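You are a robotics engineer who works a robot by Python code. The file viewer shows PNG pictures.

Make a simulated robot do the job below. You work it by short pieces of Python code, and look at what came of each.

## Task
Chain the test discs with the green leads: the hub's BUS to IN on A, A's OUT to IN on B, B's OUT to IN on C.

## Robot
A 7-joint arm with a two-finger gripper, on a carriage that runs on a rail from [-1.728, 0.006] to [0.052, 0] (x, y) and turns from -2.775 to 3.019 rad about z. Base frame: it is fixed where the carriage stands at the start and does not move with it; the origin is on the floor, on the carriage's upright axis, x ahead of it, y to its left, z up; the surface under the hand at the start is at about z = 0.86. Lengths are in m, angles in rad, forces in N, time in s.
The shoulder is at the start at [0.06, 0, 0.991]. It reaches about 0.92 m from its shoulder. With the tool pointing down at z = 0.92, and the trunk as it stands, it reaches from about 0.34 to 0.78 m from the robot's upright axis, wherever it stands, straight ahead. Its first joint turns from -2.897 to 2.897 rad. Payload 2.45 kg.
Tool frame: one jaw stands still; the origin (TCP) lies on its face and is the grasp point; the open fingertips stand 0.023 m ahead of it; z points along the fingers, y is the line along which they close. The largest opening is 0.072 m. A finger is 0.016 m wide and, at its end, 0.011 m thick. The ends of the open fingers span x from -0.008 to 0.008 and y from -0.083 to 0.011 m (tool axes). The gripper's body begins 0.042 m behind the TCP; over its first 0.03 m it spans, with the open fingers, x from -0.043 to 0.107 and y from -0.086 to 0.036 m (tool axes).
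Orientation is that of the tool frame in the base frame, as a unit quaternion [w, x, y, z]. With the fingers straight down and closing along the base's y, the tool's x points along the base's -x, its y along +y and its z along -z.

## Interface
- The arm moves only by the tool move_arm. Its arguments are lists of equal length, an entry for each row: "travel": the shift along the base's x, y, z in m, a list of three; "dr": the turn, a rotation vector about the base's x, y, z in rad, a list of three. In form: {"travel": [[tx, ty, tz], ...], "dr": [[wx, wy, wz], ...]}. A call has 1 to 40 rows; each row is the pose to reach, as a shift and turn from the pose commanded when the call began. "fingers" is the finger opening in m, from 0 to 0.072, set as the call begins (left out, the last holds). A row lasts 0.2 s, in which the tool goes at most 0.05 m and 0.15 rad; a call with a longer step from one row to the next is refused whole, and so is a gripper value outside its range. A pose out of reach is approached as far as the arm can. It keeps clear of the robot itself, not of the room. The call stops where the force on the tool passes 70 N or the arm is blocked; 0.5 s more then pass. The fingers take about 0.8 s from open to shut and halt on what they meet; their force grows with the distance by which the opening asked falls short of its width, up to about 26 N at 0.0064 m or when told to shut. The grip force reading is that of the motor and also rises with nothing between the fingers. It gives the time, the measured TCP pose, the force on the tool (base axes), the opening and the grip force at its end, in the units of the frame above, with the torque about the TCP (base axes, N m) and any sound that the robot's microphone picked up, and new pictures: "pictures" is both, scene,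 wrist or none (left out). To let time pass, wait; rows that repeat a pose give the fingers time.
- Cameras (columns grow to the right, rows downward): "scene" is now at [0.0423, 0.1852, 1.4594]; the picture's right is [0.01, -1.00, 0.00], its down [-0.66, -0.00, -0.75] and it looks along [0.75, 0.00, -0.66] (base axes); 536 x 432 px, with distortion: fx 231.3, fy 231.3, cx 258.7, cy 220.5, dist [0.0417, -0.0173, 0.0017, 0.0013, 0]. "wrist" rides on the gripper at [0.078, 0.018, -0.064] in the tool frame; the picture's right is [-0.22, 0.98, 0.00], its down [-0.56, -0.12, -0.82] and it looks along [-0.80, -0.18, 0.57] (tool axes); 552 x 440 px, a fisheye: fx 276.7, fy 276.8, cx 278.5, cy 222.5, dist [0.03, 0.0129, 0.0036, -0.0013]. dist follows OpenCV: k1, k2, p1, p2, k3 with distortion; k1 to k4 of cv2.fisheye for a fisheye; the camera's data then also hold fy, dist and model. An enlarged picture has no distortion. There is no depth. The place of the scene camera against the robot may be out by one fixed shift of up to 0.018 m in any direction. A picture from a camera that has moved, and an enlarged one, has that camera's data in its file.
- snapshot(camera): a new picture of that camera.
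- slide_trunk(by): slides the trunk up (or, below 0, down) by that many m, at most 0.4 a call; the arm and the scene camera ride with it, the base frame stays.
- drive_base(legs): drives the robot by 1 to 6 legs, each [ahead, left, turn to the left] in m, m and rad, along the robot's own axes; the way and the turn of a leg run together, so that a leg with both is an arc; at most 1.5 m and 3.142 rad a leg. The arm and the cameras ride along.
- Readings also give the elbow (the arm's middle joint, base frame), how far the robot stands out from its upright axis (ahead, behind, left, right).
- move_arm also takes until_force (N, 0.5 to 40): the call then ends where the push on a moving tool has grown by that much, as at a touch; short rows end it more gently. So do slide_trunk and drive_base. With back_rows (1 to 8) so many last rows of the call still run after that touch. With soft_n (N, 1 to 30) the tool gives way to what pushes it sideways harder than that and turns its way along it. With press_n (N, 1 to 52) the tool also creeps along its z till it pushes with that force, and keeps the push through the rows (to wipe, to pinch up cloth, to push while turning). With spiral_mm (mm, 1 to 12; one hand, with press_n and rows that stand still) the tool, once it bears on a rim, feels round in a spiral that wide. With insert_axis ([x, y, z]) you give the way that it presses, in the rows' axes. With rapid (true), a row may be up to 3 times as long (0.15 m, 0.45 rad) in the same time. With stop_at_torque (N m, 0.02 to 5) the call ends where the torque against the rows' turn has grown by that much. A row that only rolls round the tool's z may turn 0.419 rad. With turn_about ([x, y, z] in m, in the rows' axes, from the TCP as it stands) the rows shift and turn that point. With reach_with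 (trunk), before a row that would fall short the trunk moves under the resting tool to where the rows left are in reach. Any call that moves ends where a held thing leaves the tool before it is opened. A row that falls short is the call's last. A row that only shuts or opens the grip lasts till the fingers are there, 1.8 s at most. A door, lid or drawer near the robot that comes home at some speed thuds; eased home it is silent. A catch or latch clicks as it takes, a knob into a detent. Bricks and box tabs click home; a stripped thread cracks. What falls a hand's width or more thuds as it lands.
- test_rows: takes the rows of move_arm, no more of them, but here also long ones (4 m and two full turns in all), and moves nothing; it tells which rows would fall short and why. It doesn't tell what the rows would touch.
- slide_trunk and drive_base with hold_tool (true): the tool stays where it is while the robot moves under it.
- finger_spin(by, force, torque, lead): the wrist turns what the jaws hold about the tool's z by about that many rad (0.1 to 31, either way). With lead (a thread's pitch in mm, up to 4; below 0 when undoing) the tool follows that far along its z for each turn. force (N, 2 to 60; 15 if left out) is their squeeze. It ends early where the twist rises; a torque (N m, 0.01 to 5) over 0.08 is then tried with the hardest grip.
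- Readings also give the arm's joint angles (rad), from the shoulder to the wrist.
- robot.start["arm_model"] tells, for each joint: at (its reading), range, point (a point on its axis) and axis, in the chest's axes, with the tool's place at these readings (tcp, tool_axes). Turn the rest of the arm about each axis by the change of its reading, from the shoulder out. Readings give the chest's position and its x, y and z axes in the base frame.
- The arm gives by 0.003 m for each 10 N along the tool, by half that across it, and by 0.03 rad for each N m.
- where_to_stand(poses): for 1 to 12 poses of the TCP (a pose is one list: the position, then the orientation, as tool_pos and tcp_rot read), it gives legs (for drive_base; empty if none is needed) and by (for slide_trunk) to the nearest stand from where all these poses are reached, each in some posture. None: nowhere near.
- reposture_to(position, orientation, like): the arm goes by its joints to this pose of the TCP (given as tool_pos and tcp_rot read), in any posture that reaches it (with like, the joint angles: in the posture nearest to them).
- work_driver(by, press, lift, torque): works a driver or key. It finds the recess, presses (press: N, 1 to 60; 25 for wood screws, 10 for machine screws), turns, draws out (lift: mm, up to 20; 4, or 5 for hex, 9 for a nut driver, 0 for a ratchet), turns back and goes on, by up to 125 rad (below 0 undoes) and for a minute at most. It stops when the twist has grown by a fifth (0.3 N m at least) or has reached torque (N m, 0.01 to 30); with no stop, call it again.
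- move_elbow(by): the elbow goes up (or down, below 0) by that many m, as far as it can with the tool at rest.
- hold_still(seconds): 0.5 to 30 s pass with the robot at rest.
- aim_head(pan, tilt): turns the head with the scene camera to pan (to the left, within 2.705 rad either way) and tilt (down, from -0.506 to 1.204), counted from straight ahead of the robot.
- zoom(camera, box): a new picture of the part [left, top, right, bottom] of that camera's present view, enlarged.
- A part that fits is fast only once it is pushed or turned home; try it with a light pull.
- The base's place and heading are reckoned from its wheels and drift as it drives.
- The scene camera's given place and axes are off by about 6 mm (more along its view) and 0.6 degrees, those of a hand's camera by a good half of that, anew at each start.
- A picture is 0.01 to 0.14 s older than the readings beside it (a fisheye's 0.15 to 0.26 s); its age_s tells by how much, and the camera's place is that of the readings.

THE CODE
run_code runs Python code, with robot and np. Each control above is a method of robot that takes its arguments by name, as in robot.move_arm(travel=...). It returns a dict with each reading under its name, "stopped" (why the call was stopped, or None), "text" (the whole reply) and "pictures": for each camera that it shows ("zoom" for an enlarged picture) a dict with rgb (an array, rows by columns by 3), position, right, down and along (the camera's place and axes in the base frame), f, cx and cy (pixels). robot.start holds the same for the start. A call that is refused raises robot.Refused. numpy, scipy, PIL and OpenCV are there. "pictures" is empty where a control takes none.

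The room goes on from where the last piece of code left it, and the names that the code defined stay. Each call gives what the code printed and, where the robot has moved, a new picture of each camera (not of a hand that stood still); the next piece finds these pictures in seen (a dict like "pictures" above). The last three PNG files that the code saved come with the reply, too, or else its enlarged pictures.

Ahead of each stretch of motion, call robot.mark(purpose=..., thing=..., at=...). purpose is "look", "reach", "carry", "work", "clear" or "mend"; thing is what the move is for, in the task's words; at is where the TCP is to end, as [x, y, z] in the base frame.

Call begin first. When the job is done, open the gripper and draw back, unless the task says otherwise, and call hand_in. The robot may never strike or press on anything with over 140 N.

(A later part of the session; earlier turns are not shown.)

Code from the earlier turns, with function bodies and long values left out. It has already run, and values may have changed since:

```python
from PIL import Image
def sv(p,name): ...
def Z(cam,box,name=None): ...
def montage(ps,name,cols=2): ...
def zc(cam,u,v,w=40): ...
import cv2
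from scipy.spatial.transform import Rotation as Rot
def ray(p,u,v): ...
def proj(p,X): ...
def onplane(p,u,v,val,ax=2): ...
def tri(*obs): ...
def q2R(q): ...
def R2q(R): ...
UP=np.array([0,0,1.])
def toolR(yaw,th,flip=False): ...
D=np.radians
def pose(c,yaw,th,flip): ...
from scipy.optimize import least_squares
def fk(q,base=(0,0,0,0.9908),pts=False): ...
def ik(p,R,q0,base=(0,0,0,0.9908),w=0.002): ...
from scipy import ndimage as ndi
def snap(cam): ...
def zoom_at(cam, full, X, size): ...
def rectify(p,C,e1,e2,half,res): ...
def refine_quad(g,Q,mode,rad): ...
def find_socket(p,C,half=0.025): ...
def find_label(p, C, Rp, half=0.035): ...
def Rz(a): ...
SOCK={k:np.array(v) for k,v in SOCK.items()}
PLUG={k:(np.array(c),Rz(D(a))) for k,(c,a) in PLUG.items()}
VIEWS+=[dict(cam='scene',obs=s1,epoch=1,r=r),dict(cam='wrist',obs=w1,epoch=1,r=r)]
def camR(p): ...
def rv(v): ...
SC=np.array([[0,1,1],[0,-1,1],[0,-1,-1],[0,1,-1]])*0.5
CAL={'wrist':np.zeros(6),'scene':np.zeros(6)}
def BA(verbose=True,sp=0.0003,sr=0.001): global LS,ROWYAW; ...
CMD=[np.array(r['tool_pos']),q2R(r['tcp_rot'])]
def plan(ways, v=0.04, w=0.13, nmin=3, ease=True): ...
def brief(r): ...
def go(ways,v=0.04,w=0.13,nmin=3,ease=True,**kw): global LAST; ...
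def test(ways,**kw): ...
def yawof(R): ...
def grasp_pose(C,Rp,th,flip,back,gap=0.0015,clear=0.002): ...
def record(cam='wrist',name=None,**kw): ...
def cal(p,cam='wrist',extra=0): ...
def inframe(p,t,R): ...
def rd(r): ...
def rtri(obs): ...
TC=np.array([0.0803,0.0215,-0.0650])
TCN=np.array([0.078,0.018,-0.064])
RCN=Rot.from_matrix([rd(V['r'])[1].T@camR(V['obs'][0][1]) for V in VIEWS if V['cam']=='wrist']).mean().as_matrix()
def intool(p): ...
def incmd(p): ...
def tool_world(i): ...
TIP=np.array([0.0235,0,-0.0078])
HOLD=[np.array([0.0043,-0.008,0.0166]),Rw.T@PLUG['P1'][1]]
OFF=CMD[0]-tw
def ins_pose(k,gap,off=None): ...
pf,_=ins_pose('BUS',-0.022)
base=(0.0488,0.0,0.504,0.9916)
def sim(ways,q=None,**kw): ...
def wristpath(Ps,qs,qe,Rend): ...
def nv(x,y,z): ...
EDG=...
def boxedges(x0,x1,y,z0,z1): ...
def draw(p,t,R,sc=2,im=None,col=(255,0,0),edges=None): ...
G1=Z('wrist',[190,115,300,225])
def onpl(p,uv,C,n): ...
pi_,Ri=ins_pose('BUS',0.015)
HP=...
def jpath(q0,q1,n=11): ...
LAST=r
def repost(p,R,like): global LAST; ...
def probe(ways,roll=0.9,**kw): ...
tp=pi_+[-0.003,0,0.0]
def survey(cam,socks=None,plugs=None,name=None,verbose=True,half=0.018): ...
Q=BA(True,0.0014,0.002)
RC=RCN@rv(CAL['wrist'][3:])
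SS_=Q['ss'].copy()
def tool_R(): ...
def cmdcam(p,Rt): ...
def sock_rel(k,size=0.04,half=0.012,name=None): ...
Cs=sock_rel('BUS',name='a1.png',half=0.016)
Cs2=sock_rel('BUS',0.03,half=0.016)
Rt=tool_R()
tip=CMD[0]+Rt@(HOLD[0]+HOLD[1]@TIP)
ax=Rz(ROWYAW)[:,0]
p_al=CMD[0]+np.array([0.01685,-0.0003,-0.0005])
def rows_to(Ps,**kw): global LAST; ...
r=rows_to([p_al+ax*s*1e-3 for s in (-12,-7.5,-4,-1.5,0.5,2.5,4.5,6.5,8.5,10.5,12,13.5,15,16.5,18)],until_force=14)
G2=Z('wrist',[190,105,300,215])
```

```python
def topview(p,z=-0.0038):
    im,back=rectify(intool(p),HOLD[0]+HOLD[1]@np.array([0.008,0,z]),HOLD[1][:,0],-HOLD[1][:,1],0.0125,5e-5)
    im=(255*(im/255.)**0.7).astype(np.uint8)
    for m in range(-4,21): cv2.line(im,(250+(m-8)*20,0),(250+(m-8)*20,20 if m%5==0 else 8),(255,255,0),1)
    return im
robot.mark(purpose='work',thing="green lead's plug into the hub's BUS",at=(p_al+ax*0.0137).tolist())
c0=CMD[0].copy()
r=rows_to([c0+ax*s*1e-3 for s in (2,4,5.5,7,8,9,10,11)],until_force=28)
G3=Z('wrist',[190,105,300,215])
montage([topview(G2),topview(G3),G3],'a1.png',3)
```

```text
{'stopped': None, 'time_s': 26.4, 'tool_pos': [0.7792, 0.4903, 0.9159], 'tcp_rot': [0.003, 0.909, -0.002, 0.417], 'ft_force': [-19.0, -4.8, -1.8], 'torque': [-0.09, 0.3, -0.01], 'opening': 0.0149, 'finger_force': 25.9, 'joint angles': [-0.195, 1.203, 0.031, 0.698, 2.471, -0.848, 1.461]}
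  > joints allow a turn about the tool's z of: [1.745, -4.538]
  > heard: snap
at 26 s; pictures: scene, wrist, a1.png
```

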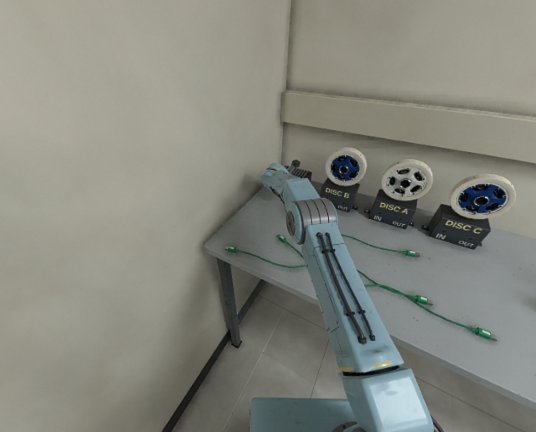

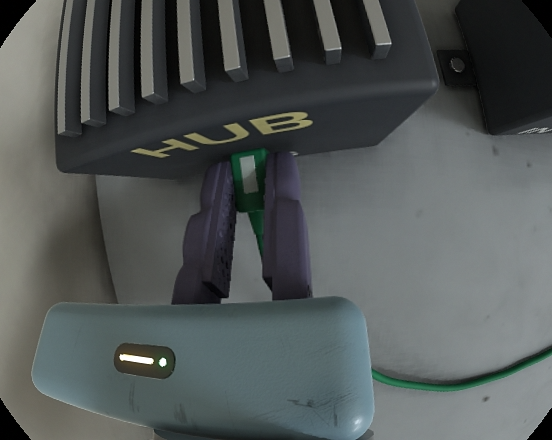

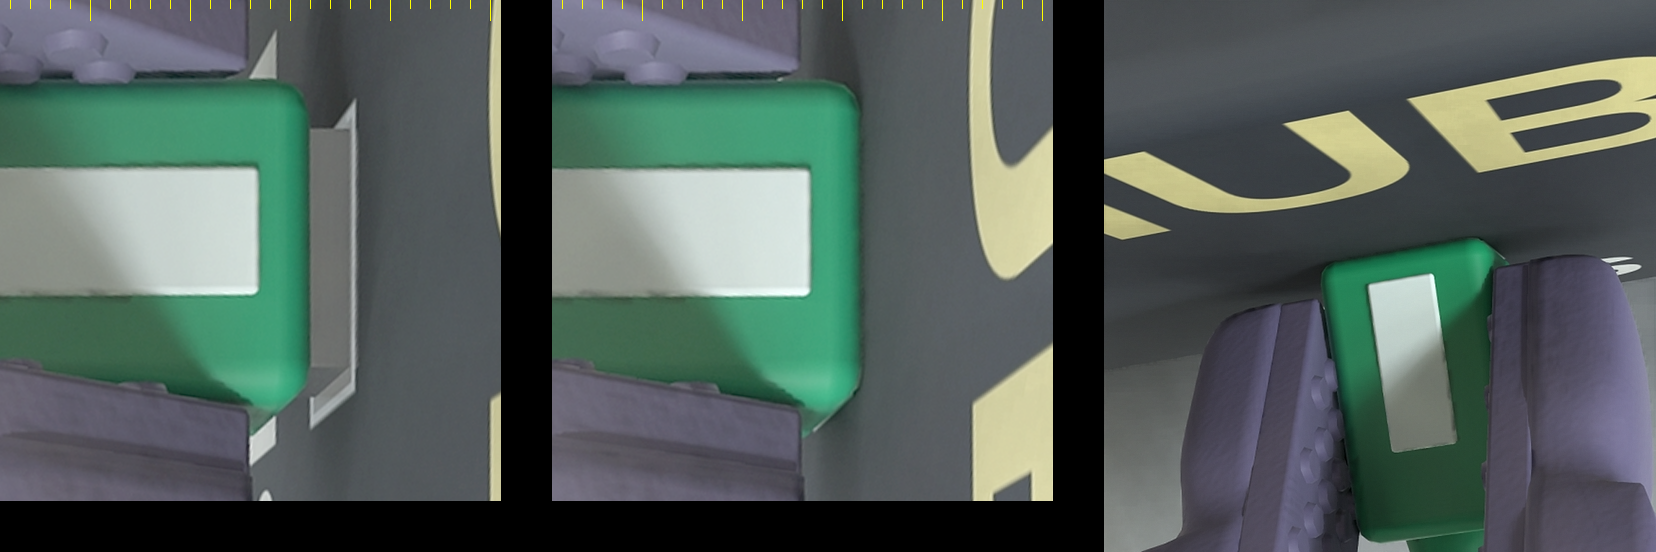

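```python
robot.mark(purpose='work',thing="light pull on the plug in the hub's BUS",at=(CMD[0]-ax*0.008).tolist())
c1=CMD[0].copy(); f1=LAST['ft_force'][0]
r=rows_to([c1-ax*s*1e-3 for s in (3,5.5,6.5)])
f2=r['ft_force'][0]; k=(f2-f1)/6.5; print('N/mm',k)
if f2<3:
    s=min((4.5-f2)/k,4); r=rows_to([CMD[0]-ax*s*1e-3])
G3=Z('wrist',[190,105,300,215])
montage([topview(G3),G3],'a1.png',2)
```

```text
{'stopped': None, 'time_s': 27.3, 'tool_pos': [0.779, 0.4901, 0.9156], 'tcp_rot': [0.001, 0.907, -0.003, 0.421], 'ft_force': [-2.3, -0.3, -1.8], 'torque': [0.01, 0.1, 0.04], 'opening': 0.0149, 'finger_force': 25.5, 'joint angles': [-0.201, 1.19, 0.017, 0.728, 2.454, -0.824, 1.482]}
  > joints allow a turn about the tool's z of: [1.571, -4.538]
N/mm 2.569230769230769
{'stopped': None, 'time_s': 27.9, 'tool_pos': [0.7789, 0.4899, 0.9155], 'tcp_rot': [0.001, 0.906, -0.003, 0.423], 'ft_force': [5.9, 4.3, -1.3], 'torque': [0.05, -0.02, 0.11], 'opening': 0.0149, 'finger_force': 25.9, 'joint angles': [-0.202, 1.183, 0.01, 0.744, 2.445, -0.81, 1.487]}
  > joints allow a turn about the tool's z of: [1.571, -4.712]
at 28 s; pictures: scene, wrist, a1.png
```

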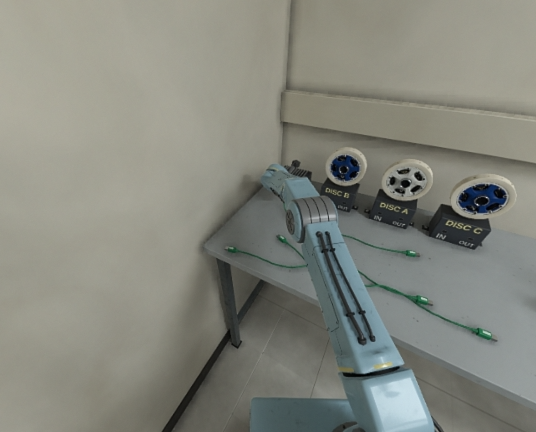

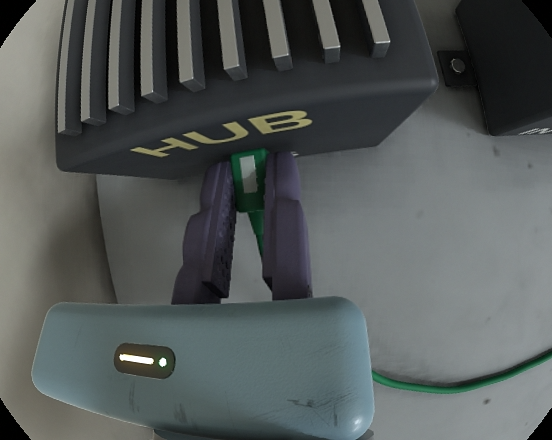

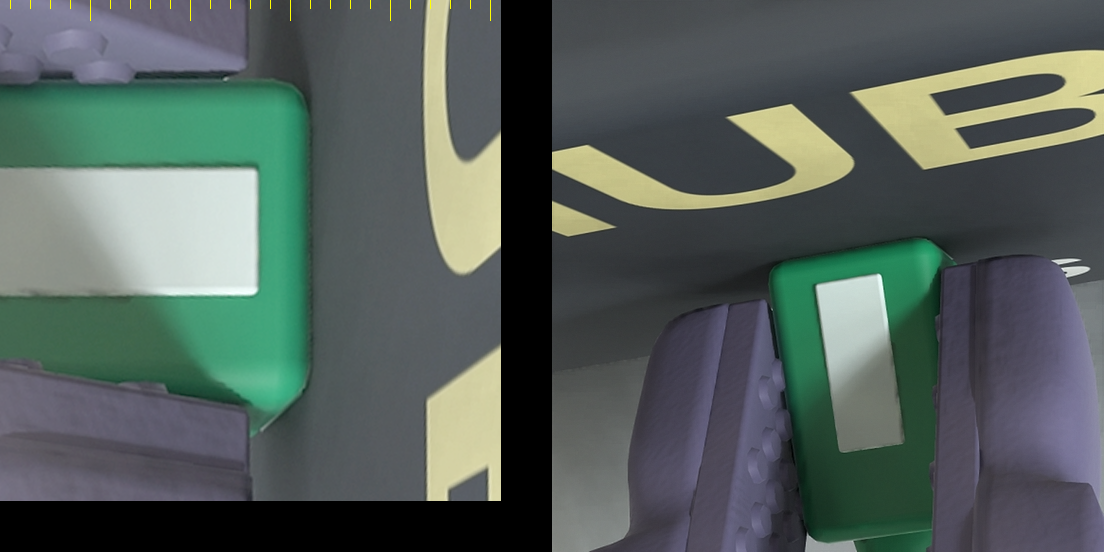

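```python
def locate(key,u,v,cam='scene',yaw=0,name=None):
    full=cal(snap(cam),cam); C=onplane(full,u,v,PLUG['P1'][0][2]); p=cal(zoom_at(cam,full,C,0.09),cam); Rp=Rz(D(yaw))
    for it in range(2):
        uv,sc,e,im=find_label(p,C,Rp)
        if uv is None: print('no label'); sv(p,name or 'a1.png'); return p
        X=np.array([onplane(p,*a,C[2]) for a in uv]); d=X[1]+X[2]-X[0]-X[3]; C=X.mean(0); Rp=Rz(np.arctan2(d[1],d[0]))
    print(key,C,'yaw',np.degrees(yawof(Rp)).round(1),'size',np.linalg.norm(X-np.roll(X,-1,0),axis=1),round(e,2))
    PLUG[key]=(C,Rp); im=draw(p,C,Rp,sc=1)
    if name: Image.fromarray(im).save(name)
    return im
im=locate('P2b',412,253,yaw=-90)
montage([im,Z('scene',[215,160,515,360])],'a1.png')
g,Rg=grasp_pose(*PLUG['P2b'],D(25),False,0.021); d1=PLUG['P2b'][1][:,0]
pre=g+UP*0.04-d1*0.015
qn=np.array(LAST['joint angles'])
qb_,e=ik(pre,Rg,np.array([0.5,0.85,0,1.44,-0.85,1.04,1.55]),base); print(qb_,e)
up1=CMD[0]+np.array([-0.035,-0.004,0.05]); qa_,e=ik(up1,CMD[1],qn,base); print(qa_)
jpath(qa_,qb_)
```

```text
P2b [0.6763 0.0076 0.8745] yaw -75.5 size [0.015  0.0065 0.015  0.0066] 0.8
[ 0.3838  0.7129  0.0359  1.5727 -0.8813  1.054   1.5705] 5.21229576788868e-06
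[-0.2403  1.0177 -0.0162  0.9477  2.428  -0.7985  1.543 ]
0.0 [0.743 0.486 0.966] z [ 0.76 -0.   -0.64] tip [0.782 0.493 0.951] max x,y [0.782 0.572] min z 0.951 elb [0.37 0.28 1.17]
0.1 [0.779 0.462 0.99 ] z [ 0.85  0.07 -0.52] tip [0.818 0.475 0.98 ] max x,y [0.818 0.549] min z 0.974 elb [0.38 0.26 1.18]
0.2 [0.801 0.444 1.005] z [ 0.88  0.18 -0.44] tip [0.838 0.462 0.998] max x,y [0.838 0.526] min z 0.979 elb [0.39 0.23 1.19]
0.3 [0.81  0.426 1.009] z [ 0.86  0.29 -0.42] tip [0.844 0.45  1.001] max x,y [0.844 0.499] min z 0.972 elb [0.4  0.21 1.2 ]
0.4 [0.808 0.404 1.   ] z [ 0.79  0.38 -0.48] tip [0.837 0.432 0.987] max x,y [0.837 0.464] min z 0.959 elb [0.4  0.19 1.22]
0.5 [0.797 0.371 0.981] z [ 0.69  0.42 -0.59] tip [0.82  0.402 0.962] max x,y [0.82  0.424] min z 0.943 elb [0.4  0.17 1.23]
0.6 [0.78  0.326 0.956] z [ 0.57  0.38 -0.73] tip [0.796 0.355 0.93 ] max x,y [0.796 0.397] min z 0.929 elb [0.41 0.15 1.24]
0.7 [0.757 0.267 0.933] z [ 0.44  0.26 -0.86] tip [0.766 0.29  0.9  ] max x,y [0.773 0.356] min z 0.9 elb [0.41 0.13 1.25]
0.8 [0.731 0.195 0.918] z [ 0.32  0.08 -0.95] tip [0.735 0.211 0.879] max x,y [0.757 0.3  ] min z 0.879 elb [0.4  0.11 1.26]
0.9 [0.704 0.116 0.914] z [ 0.2  -0.16 -0.97] tip [0.703 0.121 0.872] max x,y [0.738 0.231] min z 0.872 elb [0.4  0.09 1.26]
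1.0 [0.679 0.035 0.926] z [ 0.11 -0.41 -0.91] tip [0.673 0.029 0.884] max x,y [0.719 0.154] min z 0.884 elb [0.39 0.07 1.27]
at 28 s; pictures: a1.png
```

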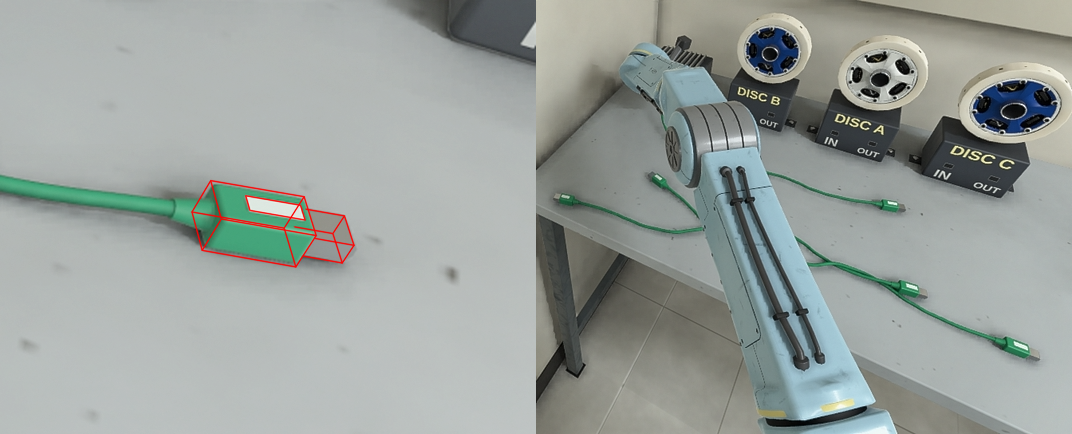

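```python
robot.mark(purpose='clear',thing="plug in the hub's BUS",at=up1.tolist())
r=rows_to([CMD[0]+ax*0.0015,CMD[0]+ax*0.0015+CMD[1][:,1]*0.0005,CMD[0]+CMD[1][:,1]*0.003],fingers=0.032)
qn=np.array(LAST['joint angles'])
up1=CMD[0]+np.array([-0.025,-0.002,0.045]); qa_,e=ik(up1,CMD[1],qn,base)
def bez(P,s):
    P=[np.array(p,float) for p in P]
    while len(P)>1: P=[a+(b-a)*s for a,b in zip(P,P[1:])]
    return P[0]
Ps=[bez([up1,[0.68,0.45,1.02],[0.665,0.12,1.03],pre],s) for s in np.linspace(0,1,13)]
WP=wristpath(Ps,qa_,qb_,Rg)
sim(WP); test(WP); print(probe(WP,roll=2.6)[1]['text'])
```

```text
{'stopped': None, 'time_s': 28.8, 'tool_pos': [0.7759, 0.4855, 0.916], 'tcp_rot': [0.001, 0.906, -0.003, 0.423], 'ft_force': [0.8, 0.0, 0.6], 'torque': [0.04, -0.03, -0.01], 'opening': 0.0323, 'finger_force': 0.1, 'joint angles': [-0.201, 1.166, 0.0, 0.782, 2.431, -0.787, 1.501]}
  > joints allow a turn about the tool's z of: [1.571, -4.712]
[0.765 0.486 0.941] [-0.21  1.11  0.    0.83  2.44 -0.81  1.5 ] step 0.06 0.0 [0.39 0.28 1.14]
[0.75  0.484 0.964] [-0.23  1.03 -0.01  0.94  2.41 -0.78  1.51] step 0.11 0.0 [0.37 0.27 1.17]
[0.74  0.475 0.972] [-0.25  0.96 -0.05  1.08  2.28 -0.66  1.49] step 0.14 0.0 [0.36 0.27 1.19]
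[0.731 0.463 0.979] [-0.26  0.89 -0.09  1.21  2.15 -0.55  1.46] step 0.13 0.0 [0.35 0.26 1.22]
[0.722 0.446 0.986] [-0.27  0.83 -0.14  1.33  2.   -0.42  1.46] step 0.15 0.0 [0.34 0.25 1.24]
[0.713 0.425 0.992] [-0.27  0.77 -0.19  1.45  1.82 -0.28  1.45] step 0.17 0.0 [0.33 0.24 1.26]
[0.705 0.399 0.997] [-0.22  0.71 -0.17  1.55  1.55 -0.19  1.53] step 0.28 0.0001 [0.32 0.22 1.28]
[0.698 0.369 1.001] [-0.07  0.64 -0.02  1.64  1.3  -0.16  1.56] step 0.25 0.0001 [0.33 0.18 1.29]
[0.691 0.335 1.004] [ 0.03  0.59  0.02  1.7   1.18 -0.06  1.46] step 0.12 0.0 [0.33 0.15 1.31]
[0.686 0.297 1.005] [ 0.06  0.55 -0.04  1.75  1.06  0.09  1.37] step 0.15 0.0 [0.32 0.13 1.32]
[0.681 0.26  1.004] [ 0.07  0.52 -0.13  1.77  0.91  0.24  1.32] step 0.16 0.0 [0.32 0.12 1.32]
[0.678 0.223 1.001] [ 0.07  0.51 -0.2   1.77  0.75  0.37  1.28] step 0.16 0.0 [0.32 0.12 1.33]
[0.676 0.189 0.996] [ 0.07  0.52 -0.28  1.76  0.6   0.49  1.24] step 0.15 0.0 [0.32 0.12 1.33]
[0.675 0.158 0.989] [ 0.07  0.53 -0.34  1.74  0.46  0.59  1.22] step 0.14 0.0 [0.32 0.12 1.32]
[0.674 0.131 0.982] [ 0.06  0.56 -0.4   1.71  0.33  0.67  1.19] step 0.13 0.0 [0.33 0.12 1.32]
[0.674 0.107 0.974] [ 0.05  0.59 -0.46  1.68  0.21  0.74  1.17] step 0.12 0.0 [0.34 0.13 1.31]
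[0.675 0.086 0.964] [ 0.03  0.63 -0.51  1.66  0.11  0.8   1.15] step 0.11 0.0 [0.35 0.13 1.3 ]
[0.676 0.068 0.954] [ 0.01  0.68 -0.56  1.63  0.01  0.85  1.13] step 0.1 0.0 [0.36 0.14 1.29]
[0.677 0.053 0.943] [-0.01  0.73 -0.61  1.61 -0.07  0.89  1.12] step 0.09 0.0 [0.37 0.16 1.27]
[0.678 0.04  0.931] [-0.04  0.79 -0.65  1.58 -0.15  0.92  1.11] step 0.08 0.0 [0.38 0.17 1.26]
[0.679 0.035 0.926] [-0.05  0.81 -0.67  1.57 -0.19  0.93  1.11] step 0.03 0.0 [0.38 0.17 1.25]
21 rows: every row is in reach
every row is in reach
at 29 s; pictures: scene, wrist
```

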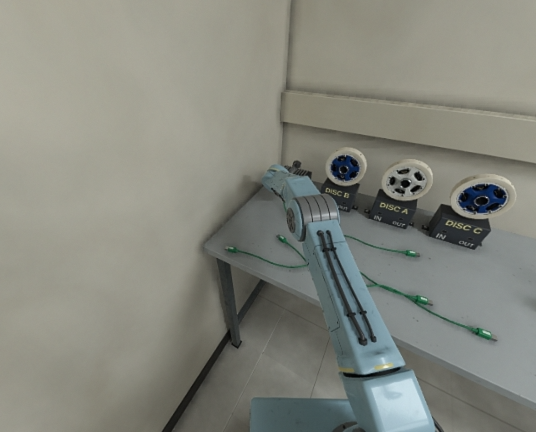

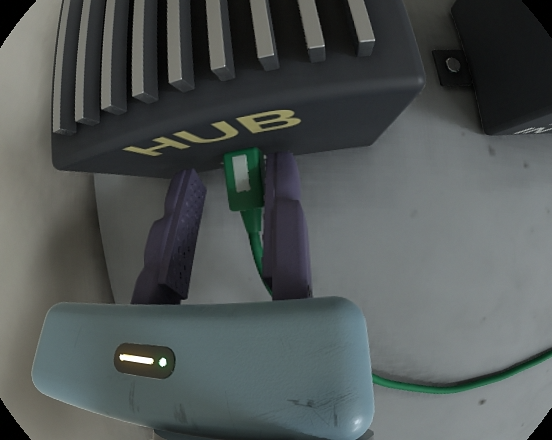

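```python
for P_,R_ in WP: print(P_,R_[:,2],R_[:,0],'max x',max((P_+R_@v)[0] for v in list(HP.values())[1:]).round(3))
for dy in (-0.2,-0.1,0,0.1,0.2):
    W2=[(P_,Rz(dy*np.sin(np.pi*i/12))@R_) for i,(P_,R_) in enumerate(WP)]
    print(dy,probe(W2,roll=-3.1)[1]['text'][:120],'|',probe(W2,roll=3.1)[1]['text'][:120])
```

```text
[0.753  0.4847 0.9609] [ 0.7649 -0.0006 -0.6441] [ 0.6441 -0.0014  0.7649] max x 0.784
[0.736  0.4702 0.9746] [ 0.8016  0.0583 -0.595 ] [0.5757 0.1932 0.7945] max x 0.761
[0.7212 0.4452 0.9861] [ 0.8075  0.1391 -0.5732] [0.496  0.3658 0.7875] max x 0.74
[0.7087 0.4117 0.995 ] [ 0.7851  0.2211 -0.5786] [0.4126 0.5101 0.7547] max x 0.723
[0.6983 0.3716 1.0012] [ 0.7405  0.2881 -0.6072] [0.3321 0.6286 0.7033] max x 0.708
[0.6899 0.3266 1.0045] [ 0.6812  0.3289 -0.6541] [0.2585 0.7278 0.6352] max x 0.697
[0.6834 0.2787 1.0046] [ 0.6123  0.3367 -0.7154] [0.1929 0.8138 0.5482] max x 0.689
[0.6787 0.2298 1.0013] [ 0.5364  0.3068 -0.7862] [0.1339 0.8888 0.4383] max x 0.683
[0.6757 0.1817 0.9943] [ 0.4539  0.2362 -0.8592] [0.078  0.95   0.3023] max x 0.685
[0.6744 0.1363 0.9835] [ 0.3649  0.1237 -0.9228] [0.0199 0.9899 0.1405] max x 0.692
[0.6745 0.0955 0.9686] [ 0.2715 -0.0277 -0.962 ] [-0.0467  0.998  -0.042 ] max x 0.7
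[0.6761 0.0611 0.9494] [ 0.1808 -0.2101 -0.9608] [-0.1276  0.9636 -0.2347] max x 0.709
[0.679  0.0351 0.9257] [ 0.1055 -0.4092 -0.9063] [-0.2263  0.8776 -0.4226] max x 0.719
-0.2 every row is in reach | every row is in reach
-0.1 every row is in reach | every row is in reach
0 every row is in reach | every row is in reach
0.1 every row is in reach | every row is in reach
0.2 every row is in reach | every row is in reach
at 29 s; pictures: scene, wrist
```

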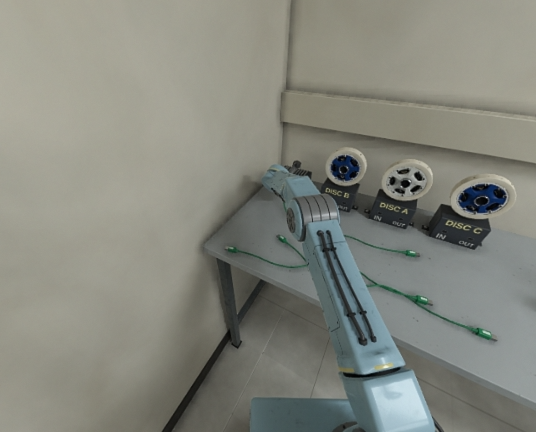

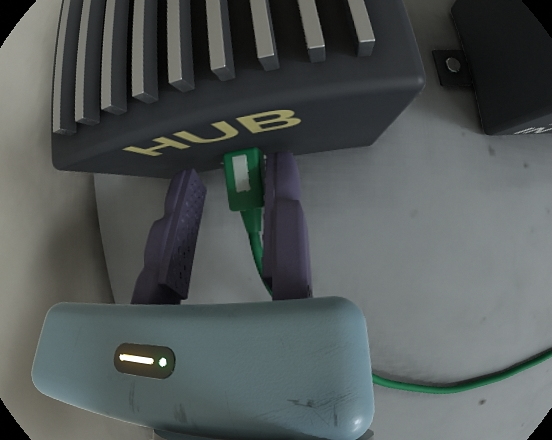

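```python
def probe(ways,roll=0.9,**kw):
    rows=plan(ways,**kw); n=len(rows['travel']); p_,R_=ways[-1]; m=int(np.ceil(abs(roll)/0.3))
    for a in np.linspace(0,roll,m+1)[1:]:
        v=Rot.from_matrix(R_@Rz(a)@CMD[1].T).as_rotvec(); v2=v*(1-2*np.pi/np.linalg.norm(v))
        if np.linalg.norm(v2-rows['dr'][-1])<np.linalg.norm(v-rows['dr'][-1]): v=v2
        rows['travel'].append(rows['travel'][-1]); rows['dr'].append(v.tolist())
    return n,robot.test_rows(**rows)
for dy in (-0.2,-0.1,0,0.1,0.2):
    W2=[(P_,Rz(dy*np.sin(np.pi*i/12))@R_) for i,(P_,R_) in enumerate(WP)]
    n,t=probe(W2,roll=-3.6); print(dy,n,t['text'][:120],'|',probe(W2,roll=3.6)[1]['text'][:120])
```

```text
-0.2 20 would fall short: row 32 (row 32: joint 6, 7 at its end (1 is at the shoulder); short by 0.003 m and 0.349 rad; another  | every row is in reach
-0.1 21 every row is in reach | every row is in reach
0 21 every row is in reach | every row is in reach
0.1 21 every row is in reach | every row is in reach
0.2 22 every row is in reach | every row is in reach
at 29 s; pictures: scene, wrist
```

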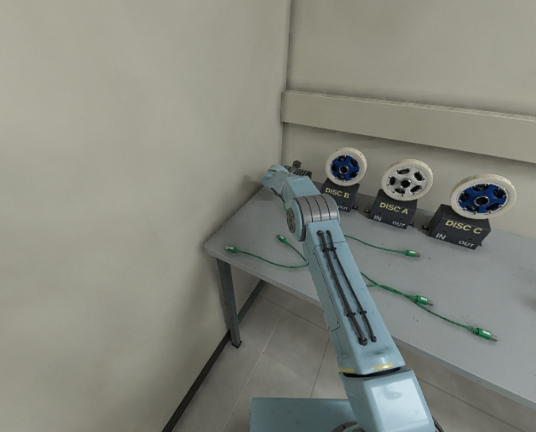

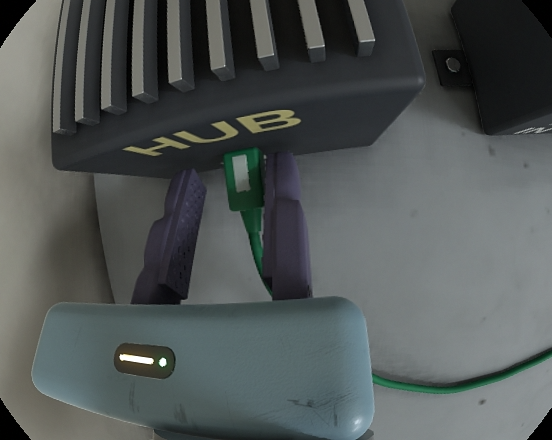

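```python
W2=[(P_,Rz(0.05*np.sin(np.pi*i/12))@R_) for i,(P_,R_) in enumerate(WP)]
robot.mark(purpose='reach',thing="other plug of the first green lead",at=g.tolist())
r=go(W2)
o=record(name='a1.png',plugs=['P2b','P4','P6'],socks=['A_IN','A_OUT','C_IN','C_OUT'])
Q=BA(True,0.0014,0.002); RC=RCN@rv(CAL['wrist'][3:])
tw,Rw=tool_world(len(VIEWS)-1); print('cmd-world',CMD[0]-tw,'TC by BA',TCN+RCN@CAL['wrist'][:3])
```

```text
{'stopped': None, 'time_s': 33.6, 'tool_pos': [0.6792, 0.0355, 0.9257], 'tcp_rot': [0.174, 0.597, 0.772, -0.13], 'ft_force': [0.2, 0.7, 0.6], 'torque': [0.02, -0.03, -0.01], 'opening': 0.0323, 'finger_force': 0.0, 'joint angles': [0.012, 0.777, -0.56, 1.58, -0.305, 0.916, 1.204]}
  > joints allow a turn about the tool's z of: [3.665, -4.712]
  cmd [0.679  0.0351 0.9257] read-cmd mm [0.2 0.4 0. ] mrad [ 0.2 -7.2  3.5]
wrist A_OUT 0.8 0.02 [0.8014 0.0632 0.8981] size [0.0137 0.0098 0.0137 0.0098]
wrist C_IN 0.75 0.11 [ 0.8007 -0.066   0.8995] size [0.0137 0.0098 0.0136 0.0098]
wrist C_OUT 0.73 0.32 [ 0.8004 -0.1353  0.9002] size [0.0137 0.0098 0.0136 0.0098]
0 scene [ 0.4  1.  -1.4 -0.2  0.5  0.2] [('BUS', 0.14), ('B_IN', 0.1), ('B_OUT', 0.1), ('A_IN', 0.16), ('A_OUT', 0.06), ('C_IN', 0.03), ('C_OUT', 0.04), ('P1', 0.03), ('P2', 0.08), ('P3', 0.01), ('P4', 0.05), ('P5', 0.06), ('P6', 0.11)]
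1 wrist [ 0.  -0.3  1.4 -2.   0.5  0.5] [('BUS', 0.04), ('B_IN', 0.03), ('B_OUT', 0.01), ('A_IN', 0.01), ('A_OUT', 0.02), ('C_OUT', 0.04), ('P1', 0.01), ('P2', 0.03), ('P4', 0.06), ('P6', 0.04)]
2 scene [-0.5 -0.9  1.4  0.3 -0.8 -0.1] [('BUS', 0.06), ('B_IN', 0.03), ('B_OUT', 0.14), ('A_IN', 0.06), ('A_OUT', 0.12), ('C_IN', 0.04), ('C_OUT', 0.05), ('P1', 0.14), ('P2', 0.07), ('P3', 0.06), ('P4', 0.04), ('P5', 0.02)]
3 wrist [-0.  -0.7 -0.8 -0.5  2.4 -2.5] [('BUS', 0.04), ('B_OUT', 0.02), ('A_IN', 0.06), ('A_OUT', 0.02), ('C_IN', 0.01), ('C_OUT', 0.02), ('P1', 0.02), ('P2', 0.03), ('P3', 0.03), ('P4', 0.05), ('P5', 0.02), ('P6', 0.05)]
4 wrist [ 0.2  1.2 -0.5 -1.6  0.9  0.4] [('BUS', 0.01), ('B_IN', 0.01), ('P5', 0.01)]
5 wrist [ 0.1 -0.9 -0.1 -0.9 -0.7 -0. ] [('BUS', 0.02), ('B_IN', 0.01), ('P1', 0.02)]
6 wrist [ 0.4 -0.4  0.2  0.   0.2  0.1] [('BUS', 0.0)]
7 wrist [-0.2  1.  -0.3  5.7 -3.   1.2] [('A_OUT', 0.04), ('C_IN', 0.01), ('C_OUT', 0.04)]
wrist [ 0.0046 -0.0008 -0.0016  0.0064  0.0025 -0.0029] +- [0.0009 0.0012 0.0011 0.0011 0.0017 0.0018]
scene [-0.0057  0.0078  0.0038  0.0028 -0.0079  0.0036] +- [0.0019 0.0016 0.0023 0.0016 0.0022 0.002 ]
ep [-0.0015 -0.0013  0.0014] +- [0.0012 0.0013 0.0017]
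row [ 0.8012 -0.0051  0.8983] +- [0.0012 0.0021 0.0016]
ss [0.0137 0.0099] +- [0.0001 0.0001]
ls [0.0151 0.0063] +- [0.0001 0.0001]
pz [0.8732] +- [0.0017]
A_IN [0.8019 0.1321 0.8983] [0.0001 0.0008 0.0001] 
A_OUT [0.8016 0.062  0.8983] [0.0001 0.0009 0.0001] 
BUS [0.8038 0.4976 0.8983] [0.0002 0.0012 0.0001] 
B_IN [0.8029 0.3324 0.8983] [0.0001 0.0009 0.0001] 
B_OUT [0.8026 0.2623 0.8983] [0.0001 0.0008 0.0001] 
C_IN [ 0.8009 -0.0683  0.8983] [0.0001 0.0012 0.0001] 
C_OUT [ 0.8005 -0.1384  0.8983] [0.0002 0.0013 0.0001] 
P1 [0.6839 0.4601 0.8732] [0.0011 0.0011 0.0001 0.0073] 90.5
P2 [ 0.6867 -0.1196  0.8732] [0.0012 0.0013 0.0001 0.01  ] -89.5
P3 [0.5338 0.4043 0.8732] [0.0009 0.001  0.0001 0.0097] 70.8
P4 [ 0.5073 -0.026   0.8733] [0.001  0.0011 0.0001 0.0077] -82.3
P5 [0.4059 0.532  0.8732] [0.0011 0.0013 0.0001 0.0087] 102.9
P6 [ 0.4797 -0.1555  0.8733] [0.0012 0.0014 0.0001 0.0085] -88.5
cmd-world [0.0006 0.0003 0.0005] TC by BA [ 0.0787  0.0228 -0.0642]
at 34 s; pictures: scene, wrist, a1.png
```

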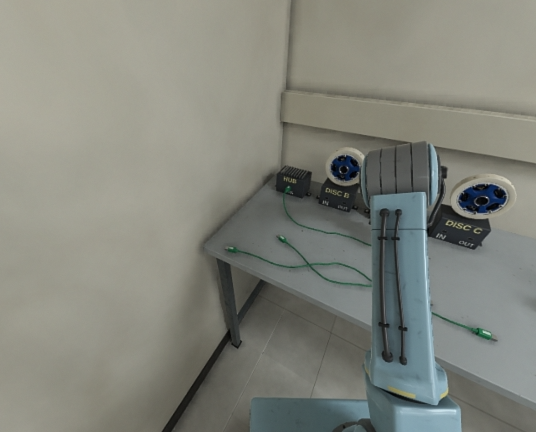

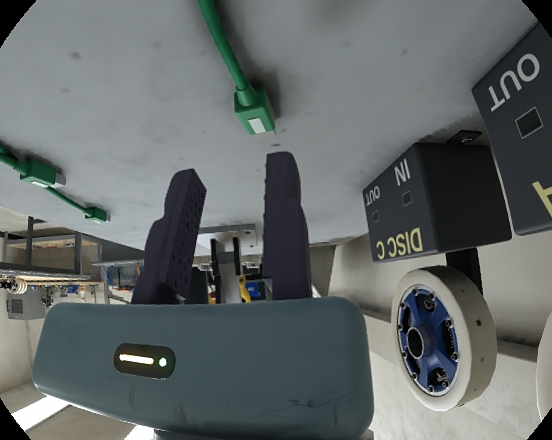

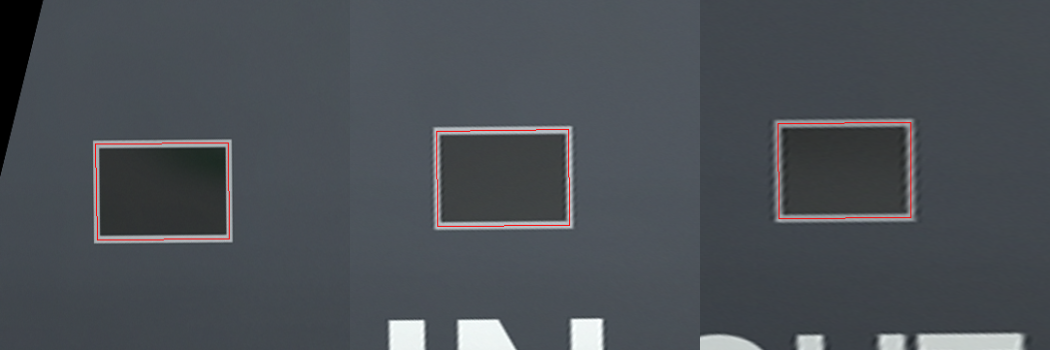

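```python
from scipy.spatial import ConvexHull
def fib(n):
    i=np.arange(n)+.5; z=1-2*i/n; a=np.pi*(1+5**.5)*i; r_=np.sqrt(1-z*z); return np.c_[r_*np.cos(a),r_*np.sin(a),z]
def rbox(c,h,r):
    d=fib(600); return (np.array(c)+np.sign(d)*(np.array(h)-r)+d*r)*1e-3
MB=rbox([-3.0,0,-7.8],[12.8,7.8,7.1],1.8); ML=rbox([0,0,-0.3],[7.52,3.02,0.45],0.2)
a_=np.linspace(0,2*np.pi,16)
MBOOT=np.r_[np.c_[np.full(16,-15.8),5.6*np.cos(a_),-7.8+5.6*np.sin(a_)],np.c_[np.full(16,-29),4*np.cos(a_),-7.8+4*np.sin(a_)]]*1e-3
MFING=np.array([[x,y,z] for x in(-.0085,.0085) for y in(-0.0003,.012) for z in(-.03,.0235)])
def hull(uv): return uv[ConvexHull(uv).vertices]
def inside(H,pts,m=0):
    return np.array([cv2.pointPolygonTest(H.astype(np.float32),(float(x),float(y)),True)>-m for x,y in pts])
def sdist(uv,pts):
    E=ConvexHull(uv).equations; return (pts@E[:,:2].T+E[:,2]).max(1)
def fit_plug(views,t,R,sig,rads=(14,7,4),name=None,verbose=True):
    # views: [(picture, finger corner points or None)]; sig: prior sigmas (3 m, 3 rad) in plug axes
    t0,R0_=np.array(t),R; x=np.zeros(6); sig=np.array(sig,float)
    ps=lambda x:(t0+R0_@x[:3],R0_@rv(x[3:]))
    for rad in rads:
        t,R=ps(x); data=[]
        for p,fing in views:
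            f=cv2.GaussianBlur(p['rgb'].astype(np.float32),(0,0),0.8); gr=(f[...,1]-f[...,0])/(f[...,1]+f[...,0]+12)
            ppm=p['f']/((t-p['position'])@p['along'])*1e-3; rr=max(rad*ppm/10,2.5)
            Hb=hull(proj(p,t+MBOOT@R.T)); Hl=hull(proj(p,t+ML@R.T)); Hf=None if fing is None else hull(proj(p,fing))
            for M,sgn in((MB,1),(ML,-1)):
                H=hull(proj(p,t+M@R.T)); H=np.r_[H,H[:1]]; L=np.r_[0,np.cumsum(np.linalg.norm(np.diff(H,axis=0),axis=1))]
                s=np.linspace(0,L[-1],90 if sgn>0 else 50,endpoint=False); j=np.searchsorted(L,s,side='right')-1
                T_=(H[j+1]-H[j])/(L[j+1]-L[j])[:,None]; P_=H[j]+T_*(s-L[j])[:,None]; N=np.c_[T_[:,1],-T_[:,0]]
                N*=np.sign(((P_-H.mean(0))*N).sum(1))[:,None]
                ok=~inside(Hb,P_,2)
                if sgn>0: ok&=~inside(Hl,P_,0.3*ppm)
                if Hf is not None: ok&=~inside(Hf,P_,2)
                pts=[]; ss=np.arange(-rr,rr+.01,.5); st=max(1.5,0.25*ppm)
                for P1_,n_ in zip(P_[ok],N[ok]):
                    xy=P1_+ss[:,None]*n_; sm=lambda im,d:ndi.map_coordinates(im,[xy[:,1]+d*n_[1],xy[:,0]+d*n_[0]],order=1,mode='nearest')
                    dg=sgn*(sm(gr,-st)-sm(gr,st)); dr_=sgn*(sm(f[...,0],.7)-sm(f[...,0],-.7))
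                    sc=np.clip(dg,0,None)*(np.clip(dr_,0,None)+1); k=sc.argmax()
                    if dg[k]>0.1 and 0<k<len(ss)-1:
                        w=sc[max(k-2,0):k+3]; pts.append((xy[max(k-2,0):k+3]*w[:,None]).sum(0)/w.sum())
                if pts: data.append((p,M,np.array(pts),max(0.1*ppm,0.5),ppm))
        def res(x):
            t,R=ps(x); return np.concatenate([x/sig]+[np.arcsinh(sdist(proj(p,t+M@R.T),pts)/s_)*0.5 for p,M,pts,s_,_ in data])
        s=least_squares(res,x,x_scale=[1e-3]*3+[0.05]*3,diff_step=None); x=s.x
    t,R=ps(x)
    if verbose: print('fit mm/deg',(x[:3]*1e3).round(2),np.degrees(x[3:]).round(2),[(len(pts),round(float(np.median(sdist(proj(p,t+M@R.T),pts)))/ppm,2),round(float(np.std(sdist(proj(p,t+M@R.T),pts)))/ppm,2)) for p,M,pts,_,ppm in data])
    ims=[]
    for p,_ in views:
        im=draw(p,t,R,sc=1,edges=list(EDG.values())[4:],col=(255,160,0))
        for M in (MB,ML): cv2.polylines(im,[np.round(hull(proj(p,t+M@R.T))*16).astype(np.int32)],True,(255,0,0),1,cv2.LINE_AA,4)
        for q,_,pts,_,_ in data:
            if q is p:
                for a in pts: cv2.circle(im,tuple(np.round(a).astype(int).tolist()),1,(255,255,0),-1)
        ims.append(im)
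    if name: montage(ims,name,len(ims))
    return t,R
def worldcam(p,tw,Rw):
    q=dict(p); q['position']=tw+Rw@TC; q['right'],q['down'],q['along']=(Rw@RC).T; return q
_=fit_plug([(intool(G1),MFING)],*HOLD,[.002]*3+[.05]*3,name='a2.png')
PZ=PLUG['P1'][0][2]
C,Rp=PLUG['P2b']; C=C.copy(); C[2]=PZ
p=worldcam(zoom_at('wrist',worldcam(snap('wrist'),tw,Rw),C-UP*0.007,0.045),tw,Rw)
C,Rp=fit_plug([(p,tw+MFING@Rw.T)],C,Rp,[.004,.004,.0005,.01,.01,.05],rads=(30,14,7,4),name='a1.png'); print(C,np.degrees(yawof(Rp)))
```

```text
fit mm/deg [ 0.15 -0.37  2.14] [-0.31 -5.03 -1.2 ] [(46, np.float64(0.06), np.float64(0.13)), (50, np.float64(-0.05), np.float64(0.09))]
fit mm/deg [-2.37  2.    0.4 ] [ 0.6  -0.41  0.72] [(68, np.float64(0.04), np.float64(0.12)), (40, np.float64(-0.02), np.float64(0.07))]
[0.6776 0.0104 0.8736] -74.82594730645104
at 34 s; pictures: a2.png, a1.png
```

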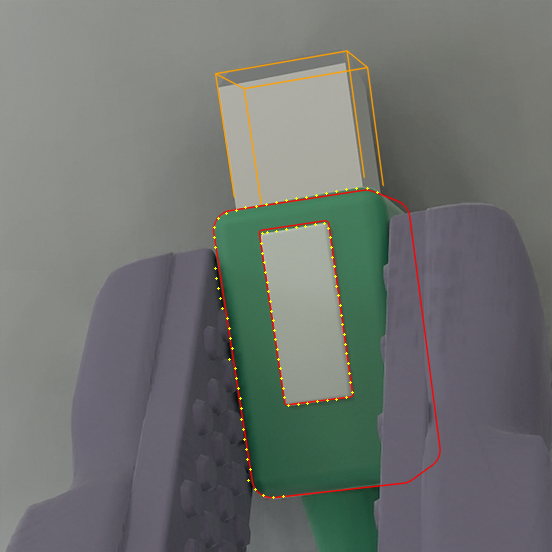

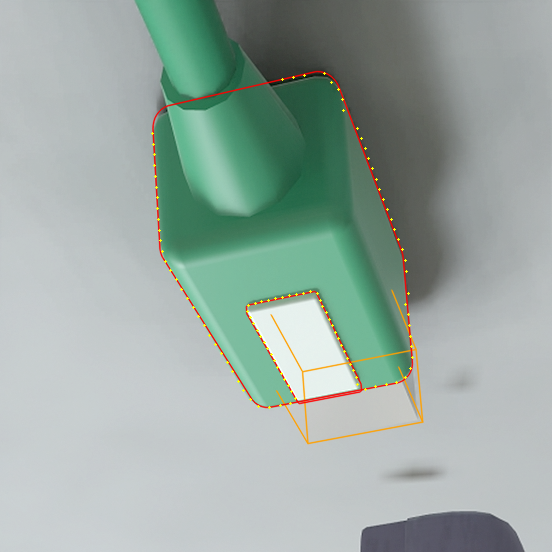

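```python
MB=rbox([-3.1,0,-7.7],[12.95,7.95,7.0],1.7)
_=fit_plug([(intool(G1),MFING)],*HOLD,[.002]*3+[.01]*3)
C,Rp=fit_plug([(p,tw+MFING@Rw.T)],np.r_[C[:2],PZ],Rz(yawof(Rp)),[.004,.004,.0005,.005,.005,.05]); print(C,np.degrees(yawof(Rp)))
OFF=CMD[0]-tw; TH=D(25)
g,Rg=grasp_pose(C+OFF,Rp,TH,False,0.021); d1=Rz(yawof(Rp))[:,0]
robot.mark(purpose='reach',thing="other plug of the first green lead",at=g.tolist())
r=go([(g+UP*0.02-d1*0.006,Rg),(g,Rg)],v=0.015,until_force=6)
Rt=tool_R(); H0=[Rt.T@(C+OFF-CMD[0]),Rt.T@Rp]
HB=[190,100,310,220]
G0=Z('wrist',HB)
H1=fit_plug([(intool(G0),MFING)],*H0,[.001]*3+[.005,.005,.02],name='a1.png'); print(H0[0],H1[0],'label rel',Rp.T@Rt@H1[0])
```

```text
fit mm/deg [0.92 0.13 0.25] [-0.22 -0.11  0.3 ] [(48, np.float64(0.02), np.float64(0.13)), (35, np.float64(0.0), np.float64(0.02))]
fit mm/deg [ 0.46 -0.09  0.05] [ 0.39 -0.12 -0.89] [(67, np.float64(0.02), np.float64(0.15)), (41, np.float64(0.01), np.float64(0.08))]
[0.6777 0.0099 0.8732] -75.71503537469803
{'stopped': None, 'time_s': 35.6, 'tool_pos': [0.6857, 0.024, 0.8853], 'tcp_rot': [0.172, 0.601, 0.77, -0.131], 'ft_force': [-0.5, -0.3, 2.0], 'torque': [-0.04, 0.11, 0.01], 'opening': 0.0323, 'finger_force': 0.1, 'joint angles': [0.047, 0.848, -0.543, 1.585, -0.262, 0.829, 1.234]}
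  > joints allow a turn about the tool's z of: [3.665, -4.712]
  cmd [0.6848 0.0232 0.885 ] read-cmd mm [0.9 0.8 0.3] mrad [ 1.9 -4.7 -2.9]
fit mm/deg [ 1.92 -0.42 -2.28] [0.09 0.12 0.54] [(37, np.float64(-0.08), np.float64(0.11)), (12, np.float64(-0.01), np.float64(0.07))]
[-0.0053 -0.0095  0.0148] [-0.006  -0.0099  0.0177] label rel [ 0.0129 -0.01   -0.0135]
at 36 s; pictures: scene, wrist, a1.png
```

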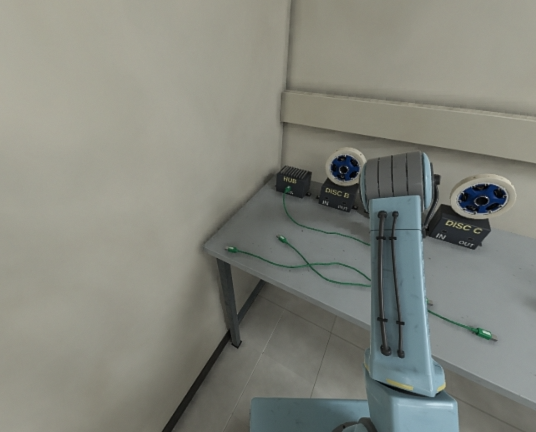

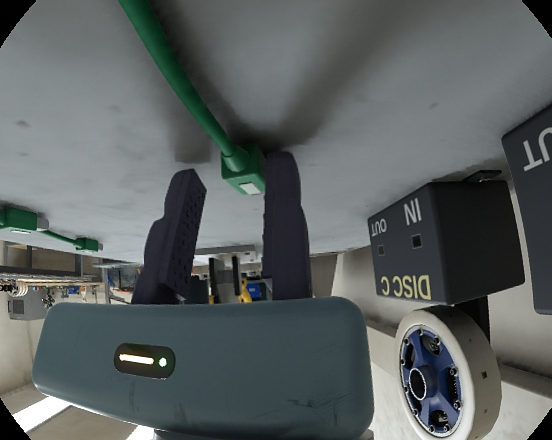

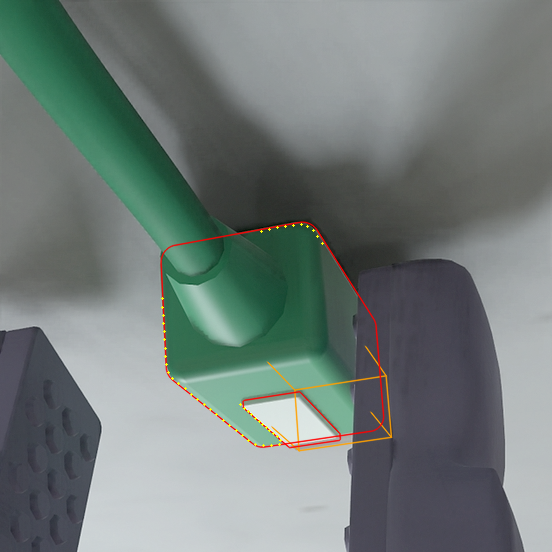

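```python
G0=Z('wrist',[205,130,285,210])
H1=fit_plug([(intool(G0),MFING)],*H0,[.002]*3+[.005,.005,.02],rads=(35,25,14,10,7,4,4),name='a1.png'); print(H0[0],H1[0],'label rel',Rp.T@Rt@H1[0])
montage([draw(intool(G0),*H0),draw(intool(G0),*H1)],'a2.png')
o=record(plugs=[],socks=['C_IN','C_OUT'])
Q=BA(False,0.0014,0.003); RC=RCN@rv(CAL['wrist'][3:])
for i in range(4,len(VIEWS)):
    tw,Rw=tool_world(i); print(i,'cmd-world',VIEWS[i]['cmd'][0]-tw,'read-world',rd(VIEWS[i]['r'])[0]-tw,Rot.from_matrix(Rw@VIEWS[i]['cmd'][1].T).as_rotvec())
```

```text
fit mm/deg [ 3.62 -1.22 -3.08] [ 0.09 -0.02  0.12] [(37, np.float64(-0.01), np.float64(0.06)), (24, np.float64(-0.11), np.float64(0.11))]
[-0.0053 -0.0095  0.0148] [-0.0072 -0.0107  0.0191] label rel [ 0.0146 -0.0108 -0.0143]
wrist C_IN 0.82 0.12 [ 0.8009 -0.0687  0.8979] size [0.0138 0.0098 0.0137 0.0098]
wrist C_OUT 0.69 0.24 [ 0.8005 -0.1382  0.8978] size [0.0138 0.0098 0.0138 0.0098]
wrist [ 0.0044 -0.0006 -0.002   0.0055  0.0025 -0.0028] +- [0.0009 0.0011 0.001  0.0014 0.002  0.002 ]
scene [-0.0055  0.008   0.0031  0.0031 -0.0078  0.0033] +- [0.0019 0.0016 0.0022 0.0023 0.0028 0.0026]
ep [-0.0014 -0.0016  0.0019] +- [0.0012 0.0013 0.0024]
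row [ 0.8013 -0.0047  0.8987] +- [0.0012 0.0021 0.0015]
ss [0.0137 0.0099] +- [0.0001 0.0001]
ls [0.0151 0.0063] +- [0.0001 0.0001]
pz [0.8735] +- [0.0016]
4 cmd-world [ 0.002  -0.001   0.0011] read-world [0.001  0.0011 0.0014] [-0.0038  0.001   0.0066]
5 cmd-world [ 0.0011 -0.0007  0.0012] read-world [-0.0007  0.0006  0.0035] [-0.0029  0.001   0.0024]
6 cmd-world [-0.0012 -0.0001  0.0006] read-world [ 0.0006 -0.0002  0.0009] [-0.0037  0.0054  0.0006]
7 cmd-world [0.0006 0.0006 0.0003] read-world [0.0008 0.001  0.0003] [ 0.0086 -0.0054  0.0013]
8 cmd-world [-0.0002  0.0003 -0.0018] read-world [ 0.0007  0.001  -0.0014] [ 0.0016 -0.0042 -0.0034]
at 36 s; pictures: a1.png
```

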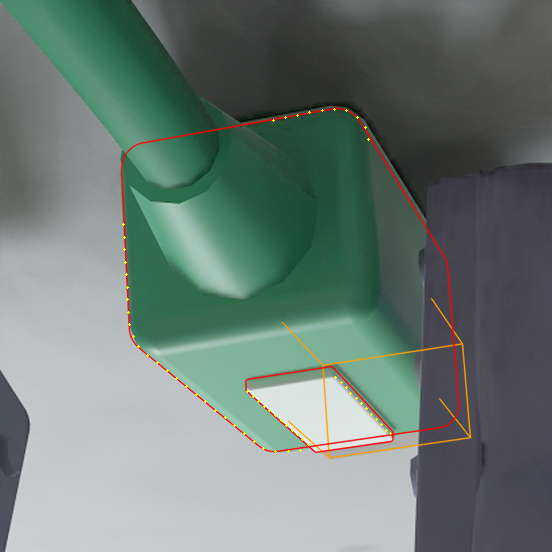

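```python
tw0=tool_world(len(VIEWS)-1)[0]
gp=CMD[0]-Rg[:,1]*0.0015-UP*0.0015+d1*0.001
robot.mark(purpose='reach',thing="other plug of the first green lead",at=gp.tolist())
r=rows_to([gp,gp,gp],fingers=0.0)
def tool_pnp(socks,sp=0.003):
    # tool pose in the world from the known sockets
    o=survey('wrist',socks=socks,plugs=[],verbose=False); t0=CMD[0].copy(); R0_=tool_R()
    M=(SC*[0,*SS_])@Rz(ROWYAW).T
    def res(x):
        out=[x/np.array([sp]*3+[.003]*3)]
        for k,p,uv in o:
            e=(proj(worldcam(p,t0+x[:3],rv(x[3:])@R0_),SOCK[k]+M)-uv)/p['f']; d=np.linalg.norm(SOCK[k]-t0)
            out+=[e.mean(0)/np.hypot(2e-4,1.2e-4/d),(e-e.mean(0)).ravel()/np.hypot(2e-4,3e-5/d)]
        return np.concatenate(out)
    s=least_squares(res,np.zeros(6),x_scale=1e-3); print('pnp',[k for k,_,_ in o],(s.x*1e3).round(1),'+-',(np.sqrt(np.diag(np.linalg.inv(s.jac.T@s.jac)))*1e3).round(1))
    return t0+s.x[:3],rv(s.x[3:])@R0_
SS_=Q['ss'].copy(); PZ=PLUG['P1'][0][2]
tw,Rw=tool_pnp(['C_IN','C_OUT'])
C[2]=PZ
H0=[Rw.T@(C-tw),Rw.T@Rz(np.arctan2(-Rw[0,1],Rw[1,1]))]; print(H0[0]); H0[0][1]=-0.0077
HB=[205,130,285,210]; G1b=Z('wrist',HB)
H1=fit_plug([(intool(G1b),MFING)],*H0,[.001,.0004,.001]+[.005,.005,.005],rads=(25,14,7,4),name='a1.png'); print(H0[0],H1[0],'label rel',H1[1].T@H1[0])
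```

```text
{'stopped': None, 'time_s': 36.3, 'tool_pos': [0.6819, 0.0213, 0.8858], 'tcp_rot': [0.17, 0.601, 0.77, -0.132], 'ft_force': [-3.1, 1.5, 6.8], 'torque': [-0.02, 0.19, -0.01], 'opening': 0.015, 'finger_force': 26.5, 'joint angles': [0.049, 0.846, -0.545, 1.59, -0.262, 0.829, 1.23]}
  > mean force: [-3.48, 1.23, 5.85]
  > joints allow a turn about the tool's z of: [3.665, -4.712]
pnp ['C_IN', 'C_OUT'] [-3.  -1.3 -0.5 -0.8  0.7 -0.5] +- [0.6 0.6 0.4 1.7 2.5 2.2]
[-0.0048 -0.0054  0.0127]
fit mm/deg [-0.25 -0.21  0.05] [0.04 0.1  0.04] [(32, np.float64(-0.01), np.float64(0.14)), (18, np.float64(-0.03), np.float64(0.16))]
[-0.0048 -0.0077  0.0127] [-0.0045 -0.0079  0.0126] label rel [ 0.0094 -0.0079 -0.0095]
at 36 s; pictures: scene, wrist, a1.png
```

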